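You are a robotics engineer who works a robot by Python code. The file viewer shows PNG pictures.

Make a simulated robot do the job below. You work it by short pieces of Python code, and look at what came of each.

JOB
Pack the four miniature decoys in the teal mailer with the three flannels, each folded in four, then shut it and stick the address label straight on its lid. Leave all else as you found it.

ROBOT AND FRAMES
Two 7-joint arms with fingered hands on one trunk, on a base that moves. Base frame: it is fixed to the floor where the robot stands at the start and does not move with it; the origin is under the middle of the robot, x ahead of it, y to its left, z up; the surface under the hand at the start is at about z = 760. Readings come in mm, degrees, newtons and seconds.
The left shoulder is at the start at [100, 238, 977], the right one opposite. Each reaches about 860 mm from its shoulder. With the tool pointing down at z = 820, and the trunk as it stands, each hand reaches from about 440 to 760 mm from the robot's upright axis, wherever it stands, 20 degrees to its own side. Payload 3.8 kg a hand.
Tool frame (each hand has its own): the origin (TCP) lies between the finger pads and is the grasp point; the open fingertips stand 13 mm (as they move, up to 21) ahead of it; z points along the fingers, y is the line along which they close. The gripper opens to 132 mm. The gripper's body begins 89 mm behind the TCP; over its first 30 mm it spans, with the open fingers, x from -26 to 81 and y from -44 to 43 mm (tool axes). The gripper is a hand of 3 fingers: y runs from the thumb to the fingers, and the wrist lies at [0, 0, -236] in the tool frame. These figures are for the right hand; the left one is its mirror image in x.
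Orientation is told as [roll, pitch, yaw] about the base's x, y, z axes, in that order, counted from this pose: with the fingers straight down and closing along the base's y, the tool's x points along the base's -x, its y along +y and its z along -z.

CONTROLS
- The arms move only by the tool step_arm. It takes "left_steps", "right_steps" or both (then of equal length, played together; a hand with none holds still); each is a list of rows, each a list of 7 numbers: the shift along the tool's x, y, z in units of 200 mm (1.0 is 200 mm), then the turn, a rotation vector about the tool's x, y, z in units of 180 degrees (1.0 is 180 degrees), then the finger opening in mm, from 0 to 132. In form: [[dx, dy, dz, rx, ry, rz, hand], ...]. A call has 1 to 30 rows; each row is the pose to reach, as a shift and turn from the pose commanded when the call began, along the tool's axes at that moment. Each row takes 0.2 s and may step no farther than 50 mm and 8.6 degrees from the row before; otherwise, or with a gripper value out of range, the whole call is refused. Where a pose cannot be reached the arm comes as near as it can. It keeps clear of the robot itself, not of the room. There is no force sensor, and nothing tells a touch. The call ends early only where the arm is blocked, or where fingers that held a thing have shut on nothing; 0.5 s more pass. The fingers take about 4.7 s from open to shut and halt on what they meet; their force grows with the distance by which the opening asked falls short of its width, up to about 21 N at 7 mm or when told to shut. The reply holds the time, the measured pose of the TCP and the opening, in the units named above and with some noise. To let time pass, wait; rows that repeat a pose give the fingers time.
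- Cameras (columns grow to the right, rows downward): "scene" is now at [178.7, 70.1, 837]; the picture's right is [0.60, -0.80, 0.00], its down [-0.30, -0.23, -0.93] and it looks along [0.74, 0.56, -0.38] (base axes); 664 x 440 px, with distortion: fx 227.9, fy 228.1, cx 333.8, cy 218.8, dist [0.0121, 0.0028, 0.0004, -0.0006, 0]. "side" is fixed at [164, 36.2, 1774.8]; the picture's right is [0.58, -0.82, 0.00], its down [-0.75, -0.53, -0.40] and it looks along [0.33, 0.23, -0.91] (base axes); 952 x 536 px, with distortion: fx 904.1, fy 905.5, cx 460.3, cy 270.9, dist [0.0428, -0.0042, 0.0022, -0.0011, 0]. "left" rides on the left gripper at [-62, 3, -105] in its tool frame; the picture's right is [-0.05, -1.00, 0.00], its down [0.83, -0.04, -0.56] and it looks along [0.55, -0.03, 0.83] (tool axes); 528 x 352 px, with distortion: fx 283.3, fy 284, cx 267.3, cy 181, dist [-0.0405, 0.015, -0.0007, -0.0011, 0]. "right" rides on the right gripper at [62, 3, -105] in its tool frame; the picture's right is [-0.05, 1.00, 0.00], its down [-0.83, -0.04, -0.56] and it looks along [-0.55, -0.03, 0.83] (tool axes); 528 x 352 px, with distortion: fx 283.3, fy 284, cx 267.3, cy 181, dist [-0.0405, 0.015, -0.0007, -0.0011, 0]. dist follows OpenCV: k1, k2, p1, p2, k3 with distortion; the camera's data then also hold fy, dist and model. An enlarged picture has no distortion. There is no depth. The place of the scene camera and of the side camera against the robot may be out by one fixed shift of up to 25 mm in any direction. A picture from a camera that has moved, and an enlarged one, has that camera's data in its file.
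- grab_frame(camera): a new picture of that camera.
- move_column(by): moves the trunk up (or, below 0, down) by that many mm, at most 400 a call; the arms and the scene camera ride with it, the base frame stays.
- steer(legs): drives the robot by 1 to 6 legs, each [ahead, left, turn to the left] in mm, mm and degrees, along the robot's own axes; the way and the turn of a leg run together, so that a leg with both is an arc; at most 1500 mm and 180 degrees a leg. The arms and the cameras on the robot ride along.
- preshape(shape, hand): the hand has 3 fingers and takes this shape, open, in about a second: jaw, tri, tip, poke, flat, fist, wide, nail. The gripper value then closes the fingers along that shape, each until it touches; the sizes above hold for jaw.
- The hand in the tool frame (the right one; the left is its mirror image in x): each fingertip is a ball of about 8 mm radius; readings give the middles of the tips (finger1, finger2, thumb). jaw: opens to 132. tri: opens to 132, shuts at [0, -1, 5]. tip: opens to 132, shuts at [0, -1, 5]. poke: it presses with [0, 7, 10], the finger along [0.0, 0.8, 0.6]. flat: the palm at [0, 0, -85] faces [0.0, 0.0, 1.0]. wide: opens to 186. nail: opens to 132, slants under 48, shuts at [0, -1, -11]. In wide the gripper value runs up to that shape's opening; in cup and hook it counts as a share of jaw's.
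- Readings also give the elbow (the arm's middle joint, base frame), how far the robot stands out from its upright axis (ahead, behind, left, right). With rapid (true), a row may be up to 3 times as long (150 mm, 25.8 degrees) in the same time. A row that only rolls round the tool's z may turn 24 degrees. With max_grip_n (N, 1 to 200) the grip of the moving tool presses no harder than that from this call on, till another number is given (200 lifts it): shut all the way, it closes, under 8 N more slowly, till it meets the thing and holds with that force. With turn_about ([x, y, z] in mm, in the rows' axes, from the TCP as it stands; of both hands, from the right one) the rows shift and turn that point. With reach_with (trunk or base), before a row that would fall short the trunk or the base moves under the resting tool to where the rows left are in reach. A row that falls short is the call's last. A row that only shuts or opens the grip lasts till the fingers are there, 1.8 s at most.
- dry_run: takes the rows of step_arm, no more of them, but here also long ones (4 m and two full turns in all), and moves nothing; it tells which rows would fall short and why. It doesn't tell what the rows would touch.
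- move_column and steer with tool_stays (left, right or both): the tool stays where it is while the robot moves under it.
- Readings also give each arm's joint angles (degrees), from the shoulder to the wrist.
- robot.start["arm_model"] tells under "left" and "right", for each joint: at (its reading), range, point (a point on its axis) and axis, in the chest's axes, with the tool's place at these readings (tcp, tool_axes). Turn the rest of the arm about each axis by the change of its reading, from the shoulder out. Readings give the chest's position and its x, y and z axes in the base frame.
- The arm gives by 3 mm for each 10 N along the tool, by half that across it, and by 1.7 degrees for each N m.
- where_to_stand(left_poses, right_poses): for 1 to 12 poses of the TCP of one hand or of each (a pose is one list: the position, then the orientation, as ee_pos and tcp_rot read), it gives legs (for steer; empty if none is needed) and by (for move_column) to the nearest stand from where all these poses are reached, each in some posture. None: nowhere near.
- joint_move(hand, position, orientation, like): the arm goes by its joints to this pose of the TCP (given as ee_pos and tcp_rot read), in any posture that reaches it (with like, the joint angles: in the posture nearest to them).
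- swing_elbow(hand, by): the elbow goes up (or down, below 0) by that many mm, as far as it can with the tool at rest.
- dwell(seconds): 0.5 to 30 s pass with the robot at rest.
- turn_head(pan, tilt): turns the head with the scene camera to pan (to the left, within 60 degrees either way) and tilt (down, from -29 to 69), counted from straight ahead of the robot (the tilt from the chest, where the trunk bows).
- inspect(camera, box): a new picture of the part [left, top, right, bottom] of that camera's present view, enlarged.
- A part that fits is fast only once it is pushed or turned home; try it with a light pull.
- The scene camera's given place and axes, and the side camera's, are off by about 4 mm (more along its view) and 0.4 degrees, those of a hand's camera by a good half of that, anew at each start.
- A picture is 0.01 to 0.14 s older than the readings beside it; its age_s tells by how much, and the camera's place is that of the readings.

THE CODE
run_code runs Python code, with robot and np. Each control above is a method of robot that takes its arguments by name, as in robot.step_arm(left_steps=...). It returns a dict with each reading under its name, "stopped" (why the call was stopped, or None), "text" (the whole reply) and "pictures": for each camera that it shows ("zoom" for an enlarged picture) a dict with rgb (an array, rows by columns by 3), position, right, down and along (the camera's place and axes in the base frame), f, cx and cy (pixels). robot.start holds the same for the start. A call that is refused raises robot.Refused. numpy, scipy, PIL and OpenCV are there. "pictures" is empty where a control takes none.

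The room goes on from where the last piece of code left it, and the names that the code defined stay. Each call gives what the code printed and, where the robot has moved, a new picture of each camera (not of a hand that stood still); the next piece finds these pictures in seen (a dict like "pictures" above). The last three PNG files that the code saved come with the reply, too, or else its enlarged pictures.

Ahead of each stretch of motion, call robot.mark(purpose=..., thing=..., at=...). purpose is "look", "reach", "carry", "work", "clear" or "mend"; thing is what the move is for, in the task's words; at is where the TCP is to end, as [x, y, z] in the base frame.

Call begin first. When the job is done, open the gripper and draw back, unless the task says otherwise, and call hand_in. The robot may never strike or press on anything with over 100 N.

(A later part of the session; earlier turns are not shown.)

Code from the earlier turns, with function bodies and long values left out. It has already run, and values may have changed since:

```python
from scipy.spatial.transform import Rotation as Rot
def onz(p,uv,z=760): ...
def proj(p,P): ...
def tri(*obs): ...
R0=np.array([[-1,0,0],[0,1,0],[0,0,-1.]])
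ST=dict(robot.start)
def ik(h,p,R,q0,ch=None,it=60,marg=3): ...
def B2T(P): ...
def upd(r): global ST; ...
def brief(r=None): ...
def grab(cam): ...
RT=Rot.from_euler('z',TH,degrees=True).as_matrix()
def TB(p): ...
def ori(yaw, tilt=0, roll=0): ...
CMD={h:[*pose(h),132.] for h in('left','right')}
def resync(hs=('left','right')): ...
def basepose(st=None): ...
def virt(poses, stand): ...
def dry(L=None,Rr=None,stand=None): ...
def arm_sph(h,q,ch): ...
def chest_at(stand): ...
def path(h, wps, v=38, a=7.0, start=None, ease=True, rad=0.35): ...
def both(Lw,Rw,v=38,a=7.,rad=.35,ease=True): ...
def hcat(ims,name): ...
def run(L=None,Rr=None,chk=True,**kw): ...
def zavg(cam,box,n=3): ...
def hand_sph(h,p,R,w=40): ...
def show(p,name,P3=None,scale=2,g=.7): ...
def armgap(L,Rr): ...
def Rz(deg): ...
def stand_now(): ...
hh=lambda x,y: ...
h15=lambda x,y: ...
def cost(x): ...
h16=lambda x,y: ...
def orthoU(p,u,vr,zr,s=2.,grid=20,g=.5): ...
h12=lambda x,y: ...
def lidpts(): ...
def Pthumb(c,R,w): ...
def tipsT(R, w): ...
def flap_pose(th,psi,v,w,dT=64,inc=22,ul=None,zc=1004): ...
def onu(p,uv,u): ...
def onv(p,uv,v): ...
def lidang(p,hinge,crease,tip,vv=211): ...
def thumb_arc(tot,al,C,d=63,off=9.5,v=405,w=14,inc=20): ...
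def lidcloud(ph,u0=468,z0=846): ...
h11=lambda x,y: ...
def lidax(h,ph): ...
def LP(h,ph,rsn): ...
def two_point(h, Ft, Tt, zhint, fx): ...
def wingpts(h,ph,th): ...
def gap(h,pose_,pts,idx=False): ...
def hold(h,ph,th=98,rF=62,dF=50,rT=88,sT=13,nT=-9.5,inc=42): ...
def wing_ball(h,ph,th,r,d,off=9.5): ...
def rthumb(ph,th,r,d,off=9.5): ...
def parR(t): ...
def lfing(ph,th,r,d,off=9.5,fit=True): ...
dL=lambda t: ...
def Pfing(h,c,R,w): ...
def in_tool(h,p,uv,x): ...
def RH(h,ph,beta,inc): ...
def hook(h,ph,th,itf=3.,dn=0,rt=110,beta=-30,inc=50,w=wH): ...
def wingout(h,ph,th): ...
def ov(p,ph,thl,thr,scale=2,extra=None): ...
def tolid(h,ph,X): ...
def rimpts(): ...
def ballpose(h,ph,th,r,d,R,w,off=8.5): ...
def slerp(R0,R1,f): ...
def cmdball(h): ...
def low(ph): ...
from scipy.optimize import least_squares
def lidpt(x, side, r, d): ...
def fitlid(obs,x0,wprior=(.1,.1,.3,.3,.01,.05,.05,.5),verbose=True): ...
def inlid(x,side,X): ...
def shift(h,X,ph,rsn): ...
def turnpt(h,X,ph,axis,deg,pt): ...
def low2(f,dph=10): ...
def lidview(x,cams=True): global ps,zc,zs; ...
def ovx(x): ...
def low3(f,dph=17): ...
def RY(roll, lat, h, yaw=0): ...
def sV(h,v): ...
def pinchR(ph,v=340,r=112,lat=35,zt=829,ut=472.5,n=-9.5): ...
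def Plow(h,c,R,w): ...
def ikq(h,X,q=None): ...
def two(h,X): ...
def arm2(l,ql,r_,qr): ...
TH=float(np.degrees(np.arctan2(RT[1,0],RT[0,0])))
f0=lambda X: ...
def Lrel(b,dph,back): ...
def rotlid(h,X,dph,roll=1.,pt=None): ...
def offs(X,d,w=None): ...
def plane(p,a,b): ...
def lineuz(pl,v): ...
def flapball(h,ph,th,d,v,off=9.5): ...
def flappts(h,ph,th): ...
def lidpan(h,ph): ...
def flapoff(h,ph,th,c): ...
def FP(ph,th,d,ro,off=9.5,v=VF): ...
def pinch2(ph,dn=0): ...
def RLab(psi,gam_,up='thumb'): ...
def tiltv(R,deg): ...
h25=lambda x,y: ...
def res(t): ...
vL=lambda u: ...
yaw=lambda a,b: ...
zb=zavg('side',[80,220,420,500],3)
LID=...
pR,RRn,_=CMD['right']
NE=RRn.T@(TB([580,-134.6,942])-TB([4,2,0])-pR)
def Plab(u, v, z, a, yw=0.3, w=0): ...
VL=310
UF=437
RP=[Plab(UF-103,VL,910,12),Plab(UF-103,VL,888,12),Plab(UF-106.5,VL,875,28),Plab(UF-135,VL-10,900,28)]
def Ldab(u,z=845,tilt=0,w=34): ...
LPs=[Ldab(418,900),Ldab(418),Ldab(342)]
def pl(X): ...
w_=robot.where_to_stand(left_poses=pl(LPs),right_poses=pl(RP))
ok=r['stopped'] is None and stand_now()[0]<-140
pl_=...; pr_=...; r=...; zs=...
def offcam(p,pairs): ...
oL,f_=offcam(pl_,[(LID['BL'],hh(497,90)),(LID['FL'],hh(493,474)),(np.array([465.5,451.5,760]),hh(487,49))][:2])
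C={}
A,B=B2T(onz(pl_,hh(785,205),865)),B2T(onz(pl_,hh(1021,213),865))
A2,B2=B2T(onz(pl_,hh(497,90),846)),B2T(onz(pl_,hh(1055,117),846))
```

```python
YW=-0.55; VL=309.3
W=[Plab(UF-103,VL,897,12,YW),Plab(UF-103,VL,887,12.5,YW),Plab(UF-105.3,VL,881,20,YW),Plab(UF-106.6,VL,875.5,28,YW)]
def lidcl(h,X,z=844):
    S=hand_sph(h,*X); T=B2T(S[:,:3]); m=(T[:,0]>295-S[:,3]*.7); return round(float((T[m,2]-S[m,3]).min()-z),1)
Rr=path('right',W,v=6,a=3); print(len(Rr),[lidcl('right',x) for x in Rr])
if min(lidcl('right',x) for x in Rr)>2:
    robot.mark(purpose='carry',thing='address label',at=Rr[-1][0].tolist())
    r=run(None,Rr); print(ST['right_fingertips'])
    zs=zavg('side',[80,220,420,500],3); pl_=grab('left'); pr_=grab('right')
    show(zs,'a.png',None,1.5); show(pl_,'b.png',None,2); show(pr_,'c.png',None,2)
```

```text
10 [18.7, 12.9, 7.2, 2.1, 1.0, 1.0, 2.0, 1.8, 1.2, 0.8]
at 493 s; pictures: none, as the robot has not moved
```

```python
W=[Plab(UF-102,VL,899,13,YW),Plab(UF-101.6,VL,891.5,14.5,YW),Plab(UF-105.3,VL,883.3,22,YW),Plab(UF-106.3,VL,877.5,28.5,YW)]
Rr=path('right',W,v=6,a=3); print(len(Rr),[lidcl('right',x) for x in Rr])
if min(lidcl('right',x) for x in Rr)>2:
    robot.mark(purpose='carry',thing='address label',at=Rr[-1][0].tolist())
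    r=run(None,Rr); print(ST['right_fingertips'])
    zs=zavg('side',[80,220,420,500],3); pl_=grab('left'); pr_=grab('right')
    show(zs,'a.png',None,1.5); show(pl_,'b.png',None,2); show(pr_,'c.png',None,2)
```

```text
9 [19.0, 14.0, 9.1, 6.5, 5.6, 5.6, 4.7, 3.6, 2.9]
right ikerr 0.1 head 117 qend [  43.   19.  -45.  124.  -12.  -88. -126.] {'hbox': (4, 8), 'hwhite': (33, 8)}
right at [336.4 306.9 873. ] err [-0.2  0.4  0.2] ang 0.3 w 0.0 q [43, 18, -45, 124, -13, -89, -126] elb [ 52.  22. 859.]
[[11.0, 4.4, 5.1], [-11.6, 6.2, 3.7], [-0.3, -7.5, 4.6]]
at 496 s; pictures: scene, right, side, a.png, b.png, c.png
```

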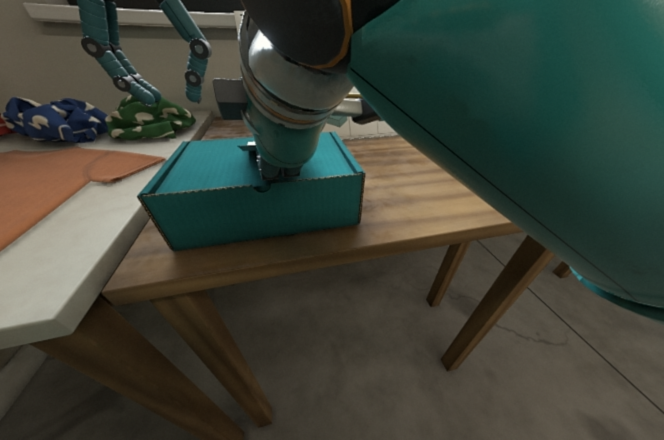

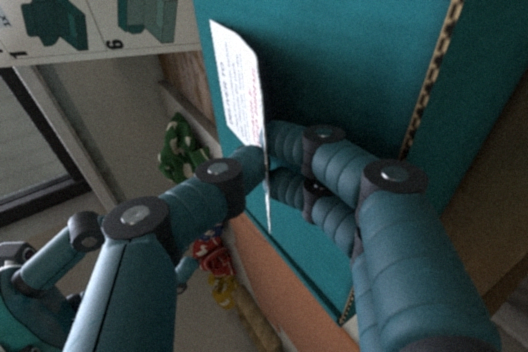

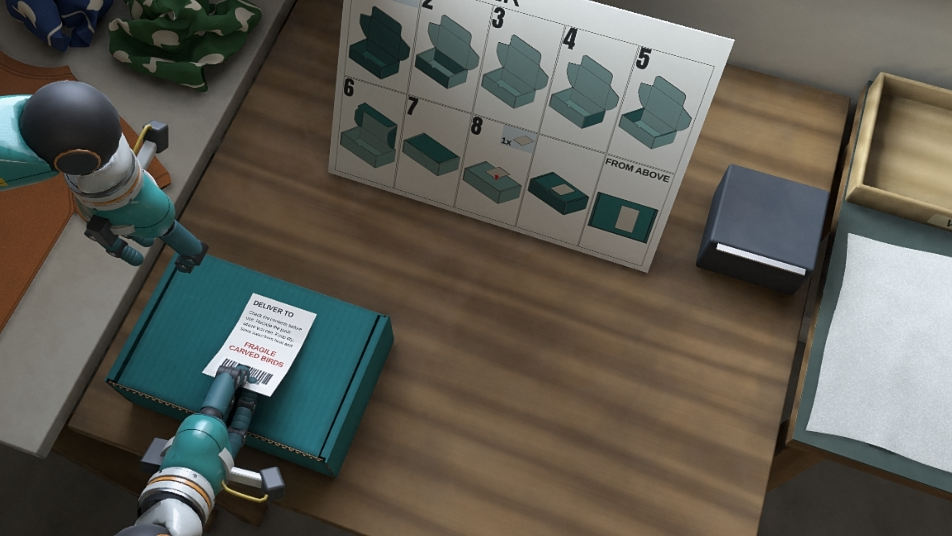

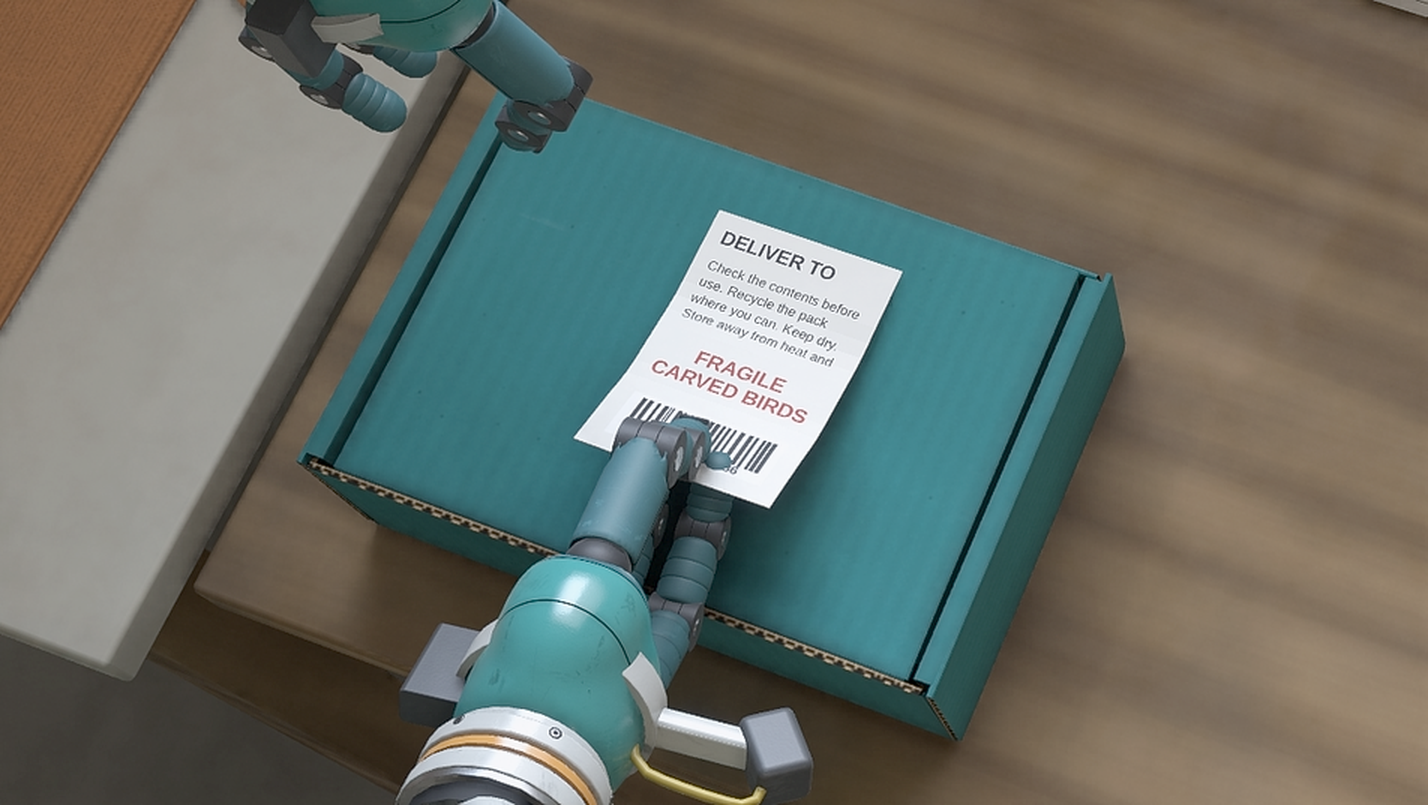

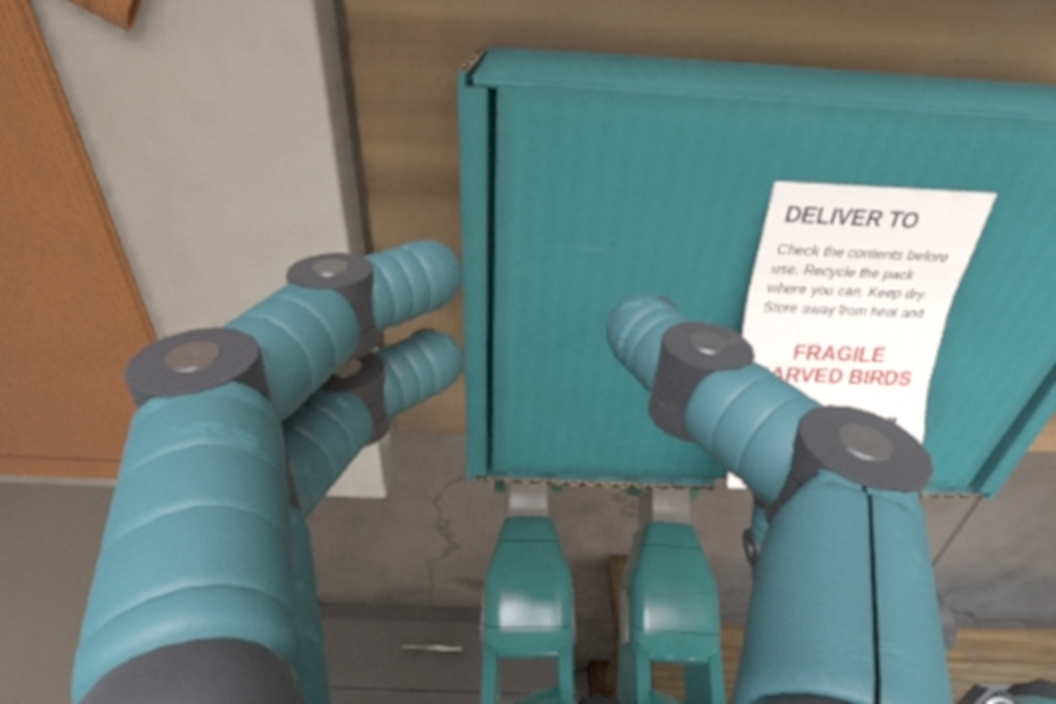

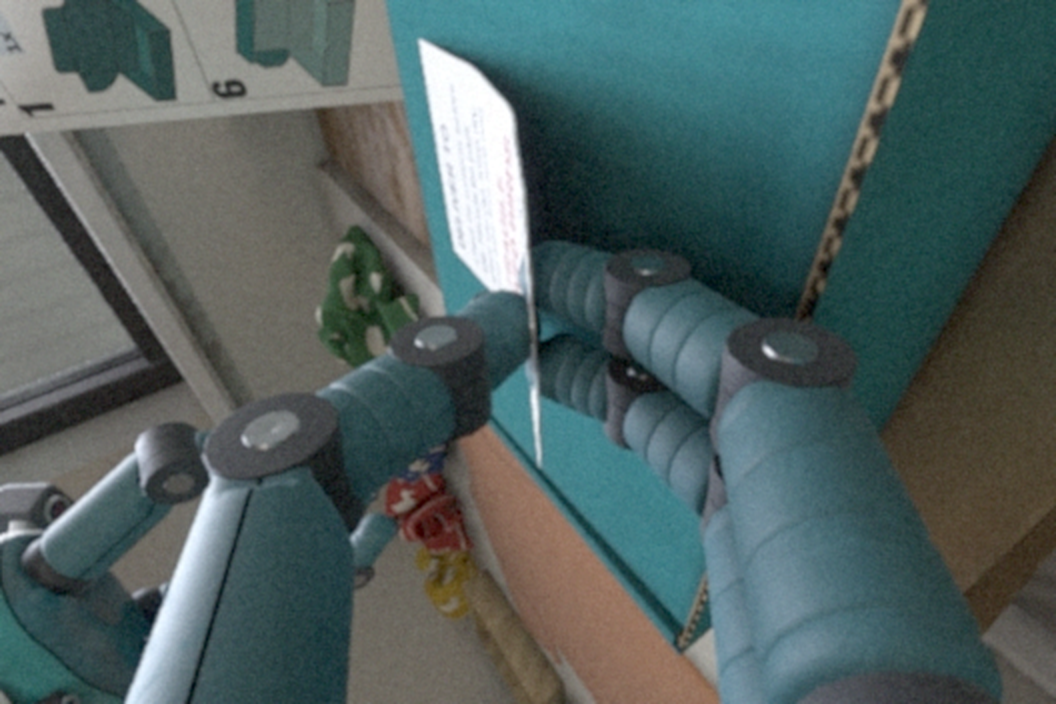

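```python
for nm,a,b,zz in(('far',(719,210),(902,270),843),('near',(574,437),(770,507),877.5)):
    A,B=B2T(onz(zs,h15(*a),zz)),B2T(onz(zs,h15(*b),zz)); C[nm]=(A+B)/2; print(nm,A.round(1),B.round(1),'yaw %.2f len %.1f'%(yaw(B,A)-90,np.linalg.norm(A-B)))
print('long',yaw(C['near'],C['far']))
A,B=B2T(onz(pl_,hh(775,181),844)),B2T(onz(pl_,hh(997,193),844)); A2,B2=B2T(onz(pl_,hh(497,90),844)),B2T(onz(pl_,hh(1055,117),844)); print('left cam: far edge yaw %.2f, hinge yaw %.2f'%(yaw(B,A)-90,yaw(B2,A2)-90),A.round(1),B.round(1),np.linalg.norm(A-B))
for zz in(841,843,845,847): 
    A,B=B2T(onz(pl_,hh(775,181),zz)),B2T(onz(pl_,hh(997,193),zz)); print(zz,((A+B)/2).round(1),np.linalg.norm(A-B).round(1))
```

```text
far [439.2 349.7 843. ] [441.  273.9 843. ] yaw 1.33 len 75.8
near [331.9 347.3 877.5] [332.8 271.  877.5] yaw 0.64 len 76.3
long 1.3979219801693068
left cam: far edge yaw 0.65, hinge yaw 1.03 [435.3 344.7 844. ] [436.2 266.8 844. ] 77.85693869470734
841 [435.  303.8 841. ] 79.1
843 [435.5 305.1 843. ] 78.3
845 [436.  306.4 845. ] 77.4
847 [436.5 307.7 847. ] 76.6
at 496 s; pictures: none, as the robot has not moved
```

```python
RD=ori(0.8)
def Ld(u,z,v=306.3): return (TB([u,v,z]),RD,34)
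L=path('left',[Ld(418,895,335),Ld(417.5,866)],v=22,a=5)+[Ld(417.5,861),Ld(417.5,857.5),Ld(417.5,855)]
armgap(L,[tuple(CMD['right'])]*len(L))
robot.mark(purpose='work',thing='address label',at=L[-1][0].tolist())
r=run(L); print(ST['left_fingertips'])
zs=zavg('side',[80,220,420,500],3); pl_=grab('left'); pr_=zavg('right',[120,0,420,200],3)
show(zs,'a.png',None,1.5); show(pl_,'b.png',None,2); show(pr_,'c.png',None,2)
```

```text
arm gap (44, 10) pinch distance [145, 129, 114, 101, 90, 83, 81, 81, 82, 82, 83]
left ikerr 0.1 head 269 qend [102.  24. -78.  60. -91.  83. -32.] {'hbox': (26, 10), 'hblack': (19, 10)}
left at [416.9 305.1 862.1] err [-0.6 -1.2  7.1] ang 0.5 w 34.1 q [102, 24, -77, 60, -91, 84, -33] elb [ 231.  539. 1129.]
[[-12.0, 24.1, 5.4], [12.6, 25.8, 5.8], [0.3, -25.2, 4.6]]
at 498 s; pictures: scene, left, side, a.png, b.png, c.png
```

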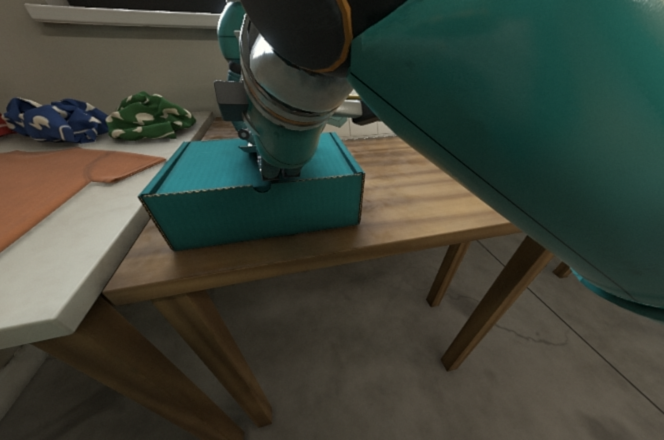

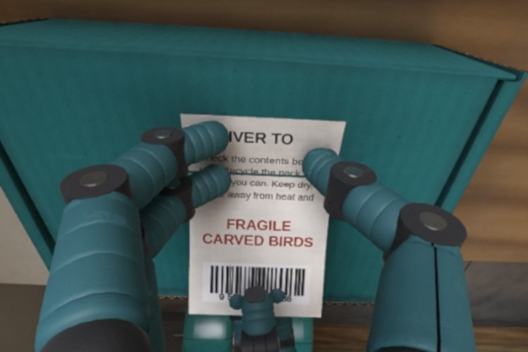

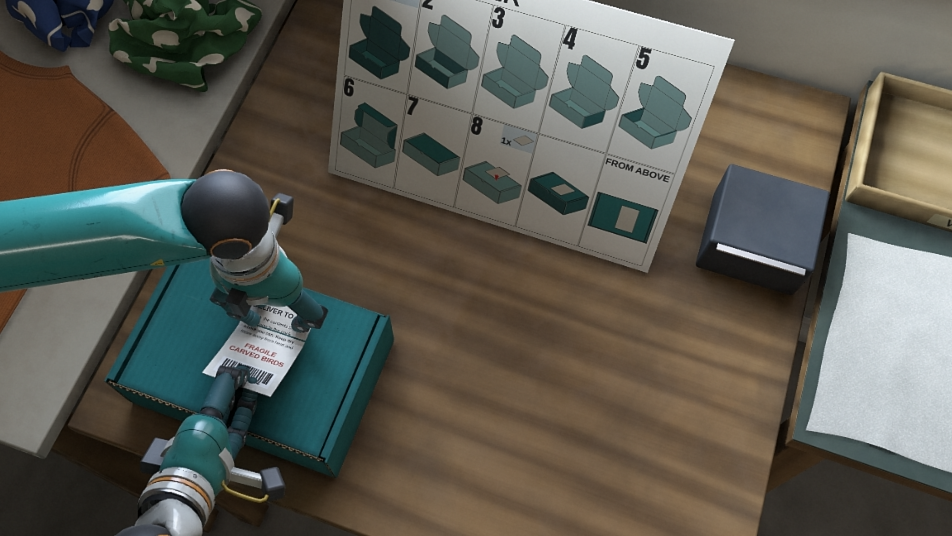

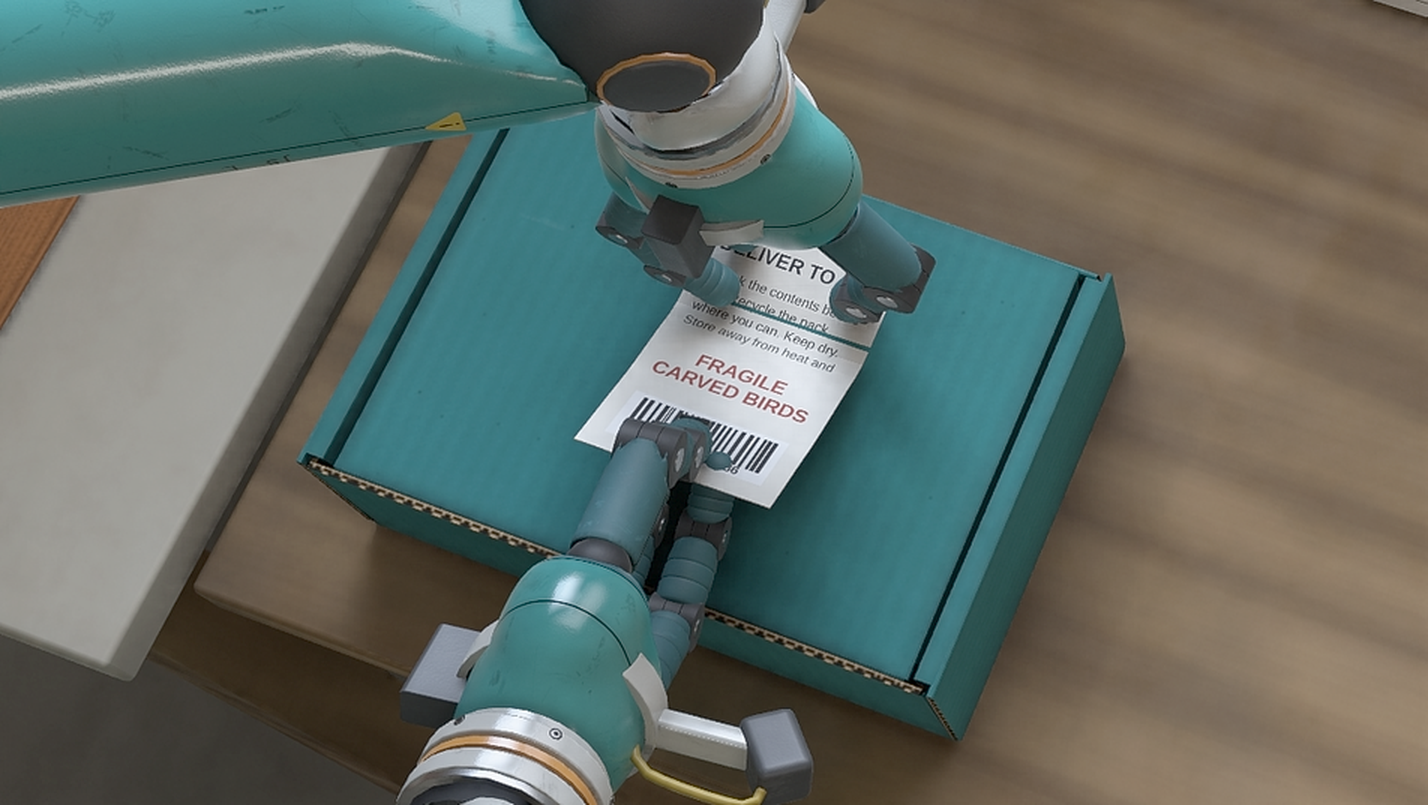

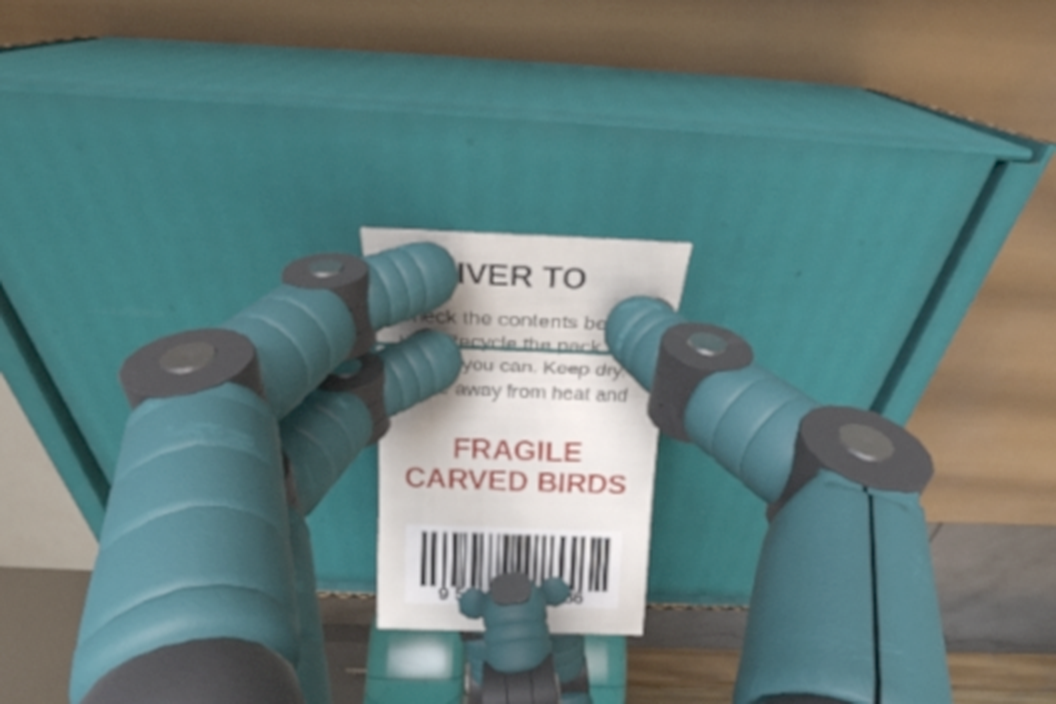

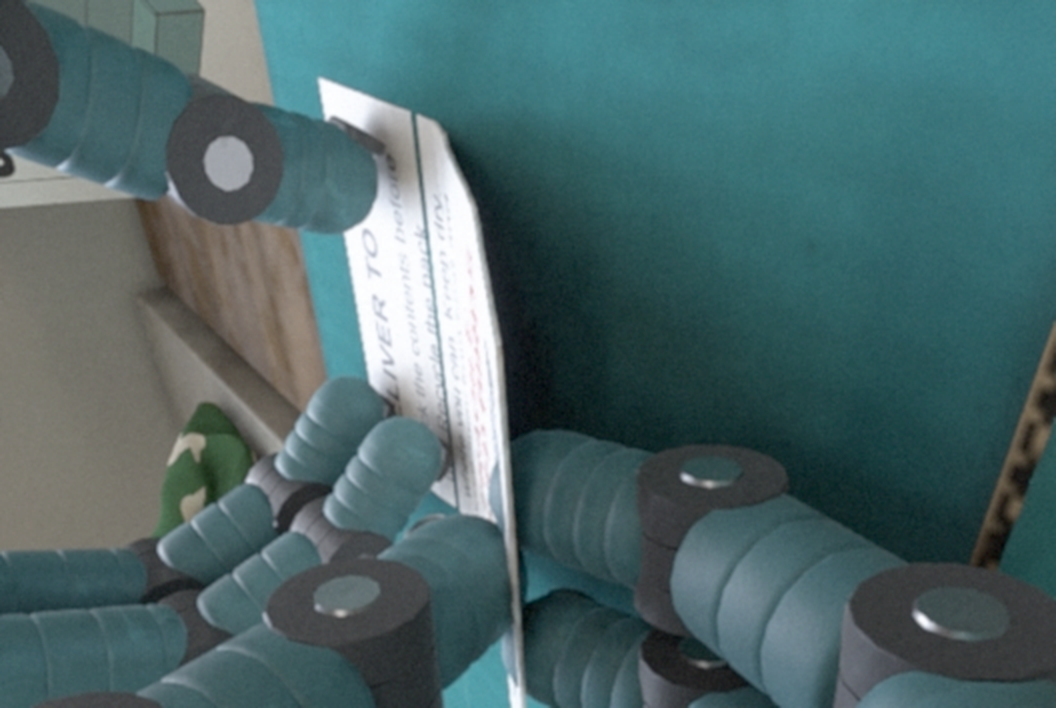

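```python
C0=tuple(CMD['right']); yv=C0[1][:,1]
def upY(d,w,extra=(0,0,0)): return (C0[0]-yv*d+TB(extra),C0[1],w)
Rr=[upY(1,16),upY(3.5,16),upY(6.3,16),upY(8.5,16,(-1,0,0)),upY(9,16,(-6,0,0.5)),upY(9,16,(-15,-1,1.5)),upY(9,16,(-26,-3,3)),upY(9,16,(-36,-6,5)),upY(9,16,(-41,-9,6.5))]
print([lidcl('right',(x[0],x[1],w_)) for x,w_ in zip(Rr,[0,3,8,13,16,16,16,16,16])])
L=[Ld(417.5,857.5),Ld(417.5,859)]
robot.mark(purpose='clear',thing='address label',at=Rr[-1][0].tolist())
r=run(L,Rr); print(ST['right_fingertips'])
zs=zavg('side',[80,220,420,500],3); pl_=grab('left'); pr_=grab('right')
show(zs,'a.png',None,1.5); show(pl_,'b.png',None,2); show(pr_,'c.png',None,2)
```

```text
[3.7, 5.0, 5.9, 6.3, 6.3, 7.3, 8.8, 14.2, 15.7]
left ikerr 0.0 head 269 qend [102.  24. -77.  59. -91.  84. -33.] {'hbox': (27, 0), 'hblack': (21, 0)}
right ikerr 0.2 head 98 qend [  40.   19.  -47.  132.  -14.  -94. -127.] {'hbox': (1, 0), 'hwhite': (29, 0)}
left at [416.7 304.4 862.6] err [-0.8 -1.9  3.6] ang 0.5 w 33.3 q [102, 24, -77, 60, -91, 84, -32] elb [ 232.  539. 1129.]
right at [300.3 297.5 887.2] err [-0.3 -0.1  0.4] ang 0.3 w 14.9 q [41, 19, -47, 132, -15, -95, -126] elb [ 42.  17. 855.]
[[12.4, 15.2, 4.9], [-11.8, 16.1, 5.6], [-0.2, -16.8, 4.1]]
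at 501 s; pictures: scene, right, side, a.png, b.png, c.png
```

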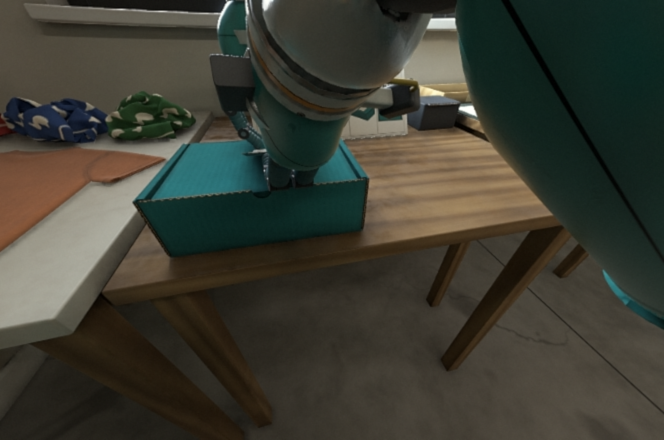

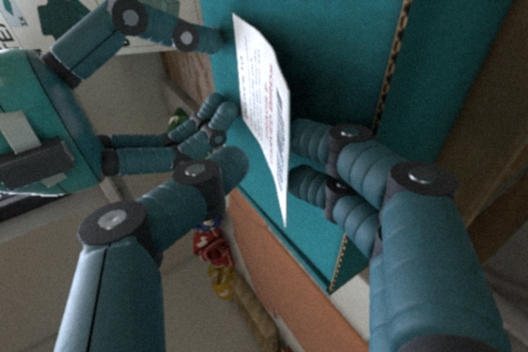

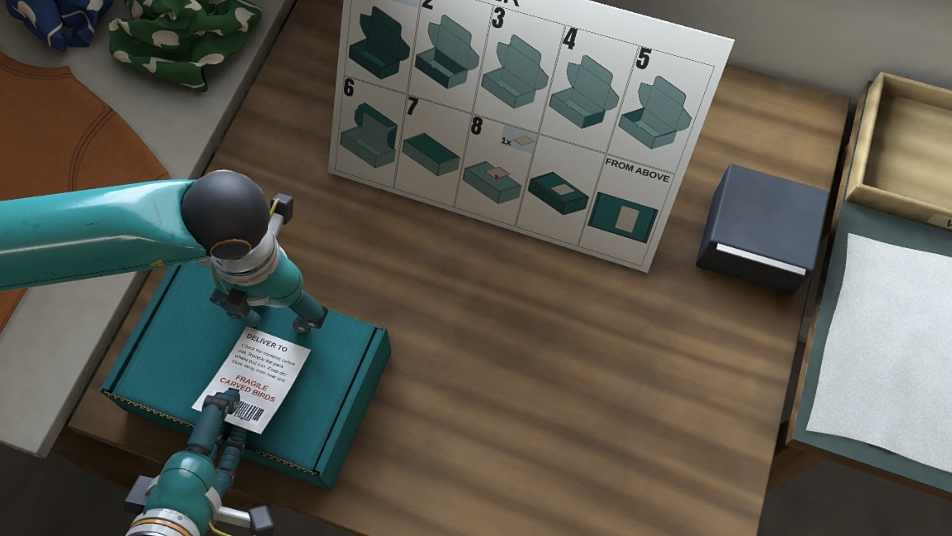

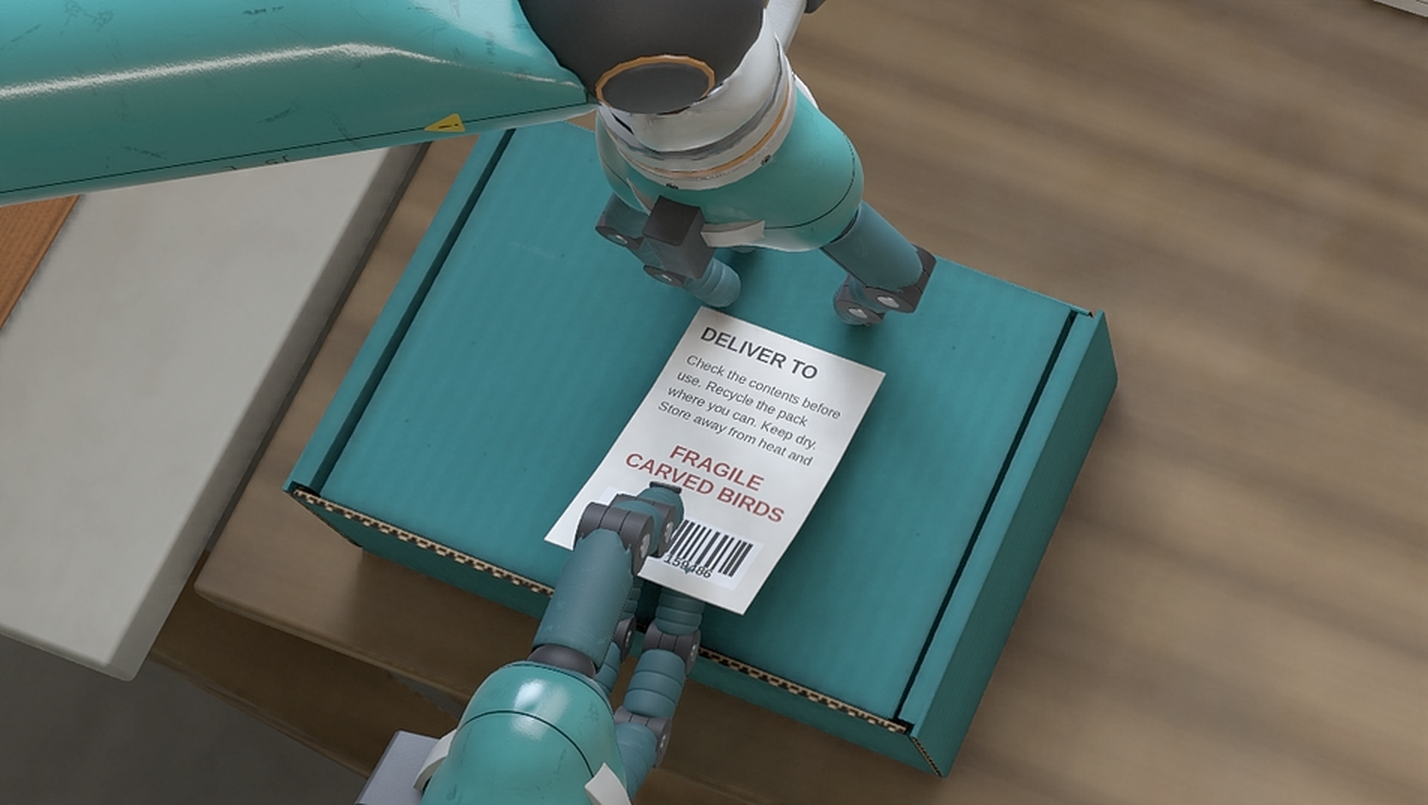

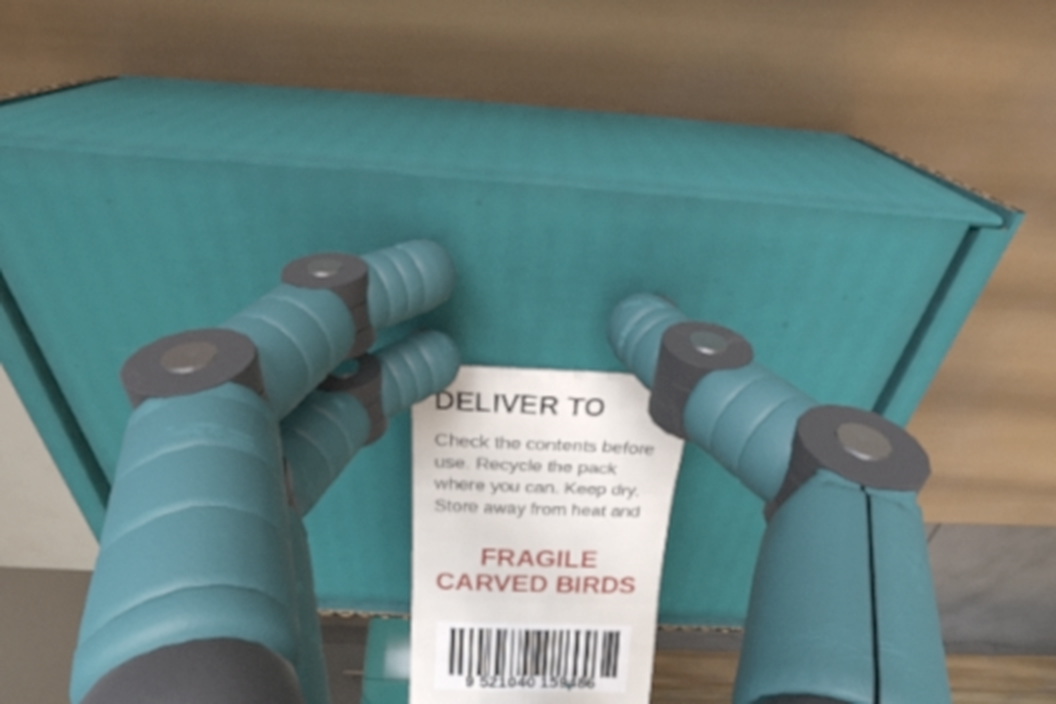

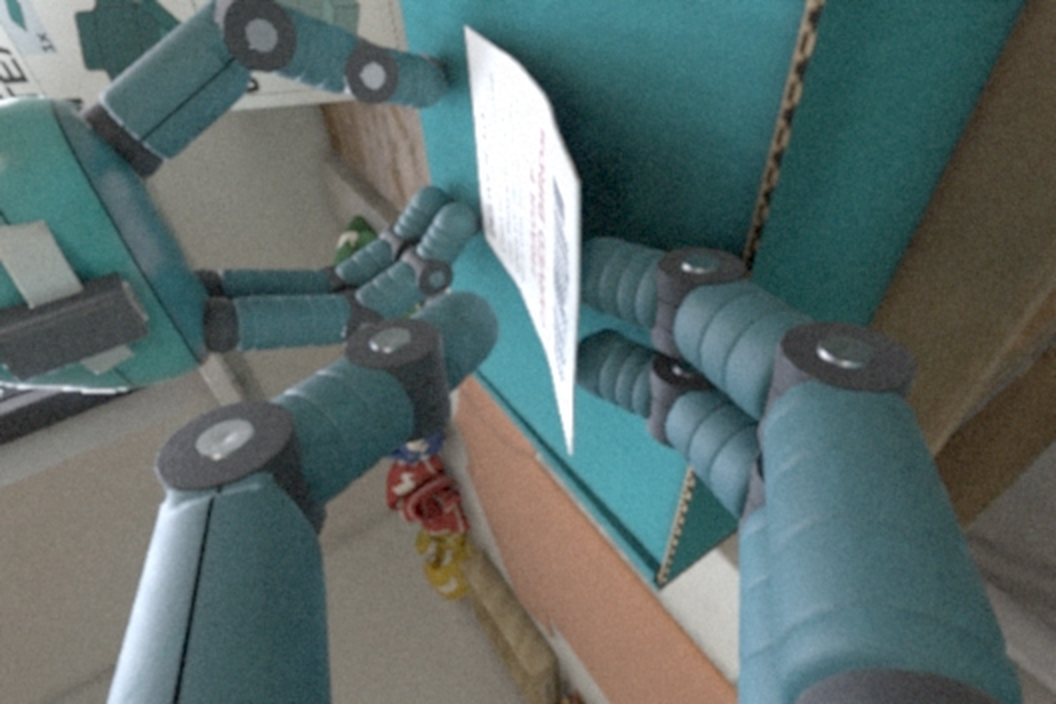

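```python
z1=zavg('right',[240,80,380,240],5); z2=zavg('side',[185,370,295,450],4); z3=zavg('scene',[230,125,350,215],5); z4=zavg('left',[190,270,350,352],4)
hcat([show(z1,None,None,2),show(z4,None,None,1.5)],'a.png'); show(z2,'b.png',None,1.5); show(z3,'c.png',None,1.5,g=.5)
print(r['text'])
```

```text
t: 500.8
left_ee_pos: [323.7, 401.9, 862.6]
left_tcp_rot: [-0.4, -0.2, 15.7]
left_grip_width: 33.3
left_shape: tip
left_fingertips: [[-12.2, 26.5, 4.3], [12.6, 25.8, 5.8], [0.3, -26.2, 5.2]]
left_joint angles: [101.9, 24.5, -77.2, 60.3, -91.3, 83.8, -32.1]
left_elbow: [84.2, 581.0, 1129.1]
right_ee_pos: [213.1, 365.1, 887.2]
right_tcp_rot: [-57.0, -4.5, 113.0]
right_grip_width: 14.9
right_shape: tip
right_fingertips: [[12.4, 15.2, 4.9], [-11.8, 16.1, 5.6], [-0.2, -16.8, 4.1]]
right_joint angles: [40.7, 18.8, -47.4, 131.9, -14.8, -94.6, -126.5]
right_elbow: [36.0, 27.0, 855.1]
left joints allow a turn about the tool's z of: [140.0, -200.0]
right joints allow a turn about the tool's z of: [80.0, -180.0]
trunk travel left (down, up): [-439.0, 43.0]
robot x, y, heading: [-227.7, 265.6, 14.8]
stands out: [660.0, 280.0, 310.0, 370.0]
chest position: [-215.1, 268.5, 1143.2]
chest axes: [[0.9225, 0.2425, -0.3002], [-0.2542, 0.9671, 0.0001], [0.2904, 0.0762, 0.9539]]
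head pan, tilt: [-12.0, 37.9]
at 501 s; pictures: a.png, b.png, c.png
```

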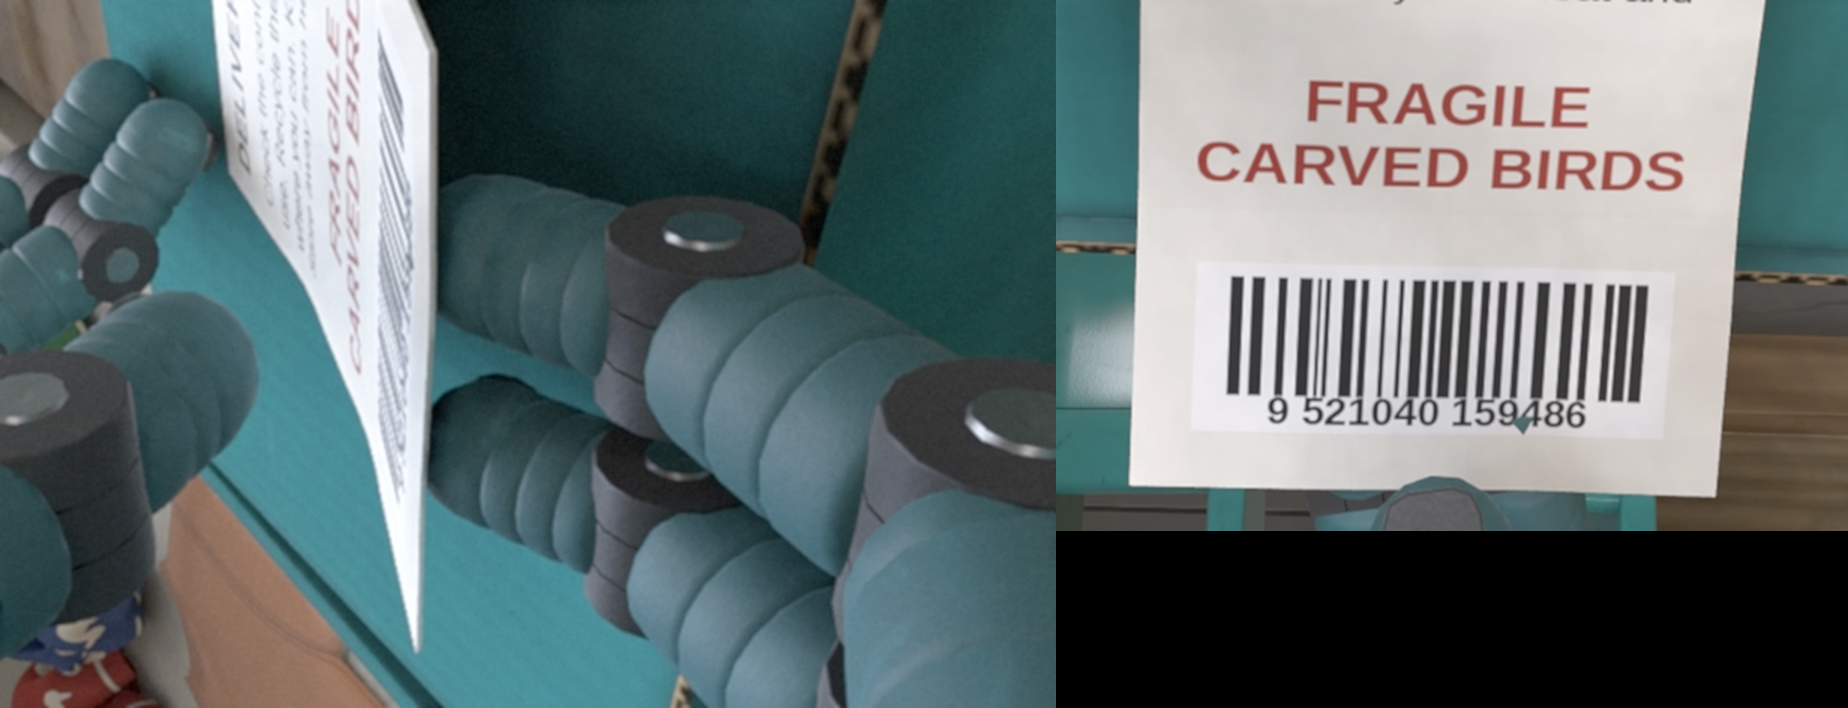

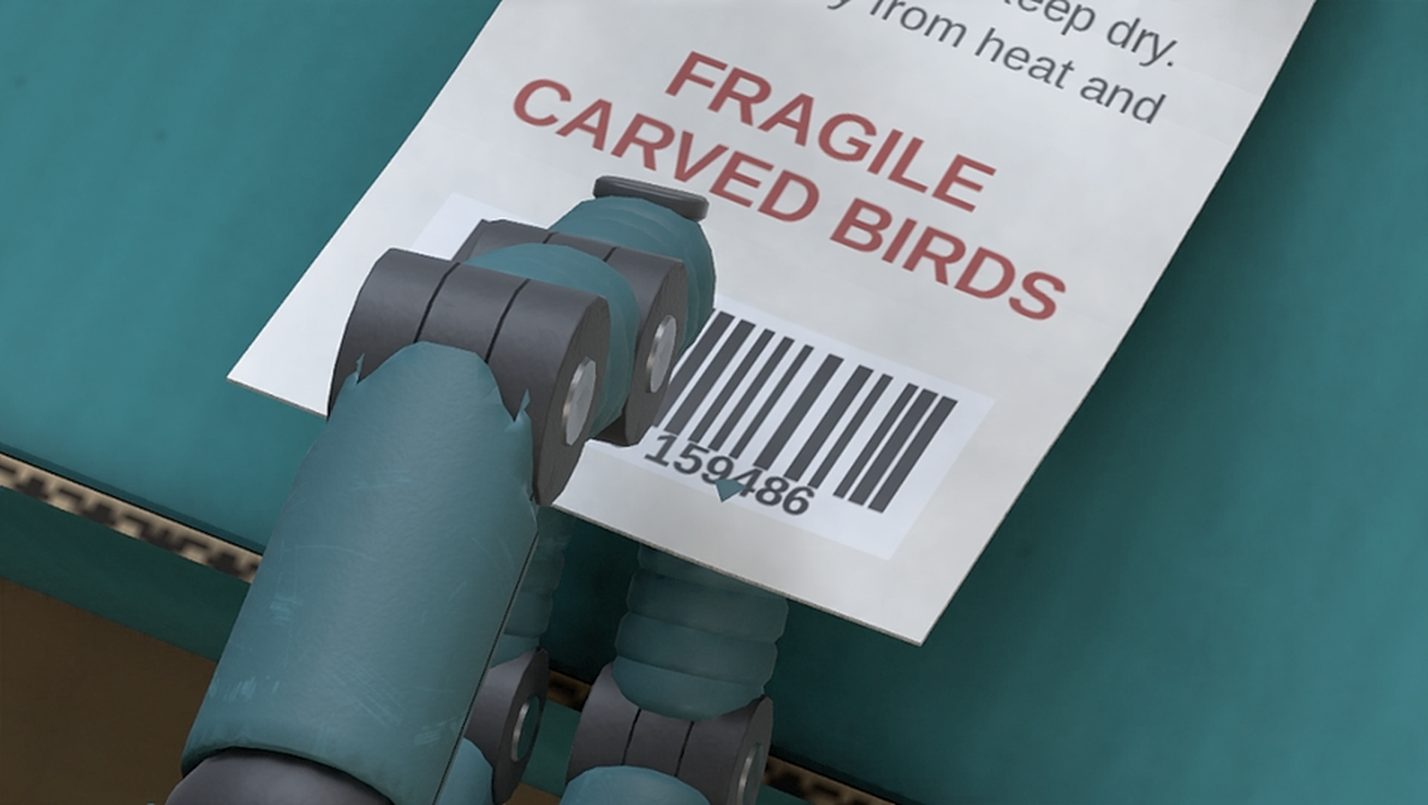

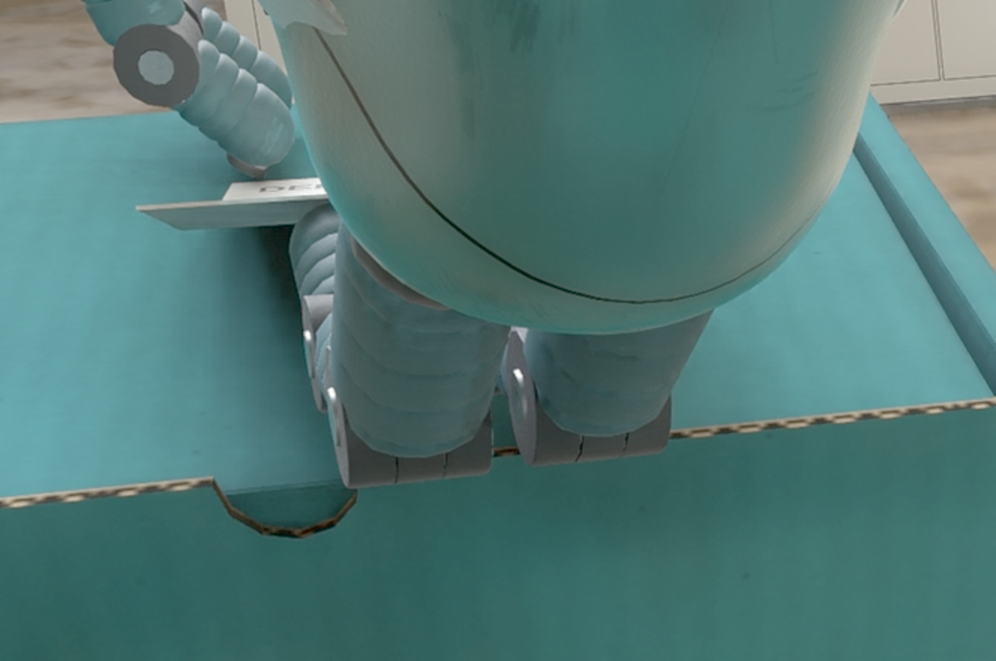

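```python
zr=zavg('right',[200,0,340,240],5); show(zr,'a.png',None,3)
C={}
for nm,a,b in(('FR',(885,374),(465,26)),('NL',(544,540),(571,455))):
    X,e=tri((zs,h15(*a)),(pr_,hh(*b))); C[nm]=B2T(X); print(nm,C[nm].round(1),e)
for nm,a,zz in(('FL',(701,307),842.5),('FR',(885,374),842.5),('NL',(544,540),C['NL'][2]),('NR',(743,613),C['NL'][2])):
    C[nm]=B2T(onz(zs,h15(*a),zz)); print(nm,C[nm].round(1))
print('long',yaw(C['NL'],C['FL']),yaw(C['NR'],C['FR']),'short',yaw(C['NR'],C['NL'])-90,yaw(C['FR'],C['FL'])-90)
LID2={nm:B2T(onz(zs,h15(*uv),z_)) for nm,uv,z_ in(('BR',(1072,311),843),('FL',(319,496),841),('FR',(897,720),841),('ML',(514,130),843))}
print({k:v.round(1).tolist() for k,v in LID2.items()},'yaw',yaw(LID2['FL'],LID2['ML']),yaw(LID2['FR'],LID2['BR']),yaw(LID2['FR'],LID2['FL'])-90)
print(zr['rgb'].shape)
```

```text
FR [400.5 261.5 843.9] [1.1, 1.1]
NL [294.3 339.1 879.9] [0.2, 0.2]
FL [401.1 339.1 842.5]
FR [400.9 263.1 842.5]
NL [294.2 339.2 879.9]
NR [294.8 263.  879.9]
long -0.03831286239511237 0.054262600479424425 short 0.49346133261144587 -0.2089482907146163
{'BR': [448.0, 207.1, 843.0], 'FL': [286.3, 438.9, 841.0], 'FR': [284.8, 206.8, 841.0], 'ML': [442.1, 439.0, 843.0]} yaw 0.021038746266472824 0.09670491006409768 -0.3607438508179115
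(354, 528, 3)
at 501 s; pictures: a.png
```

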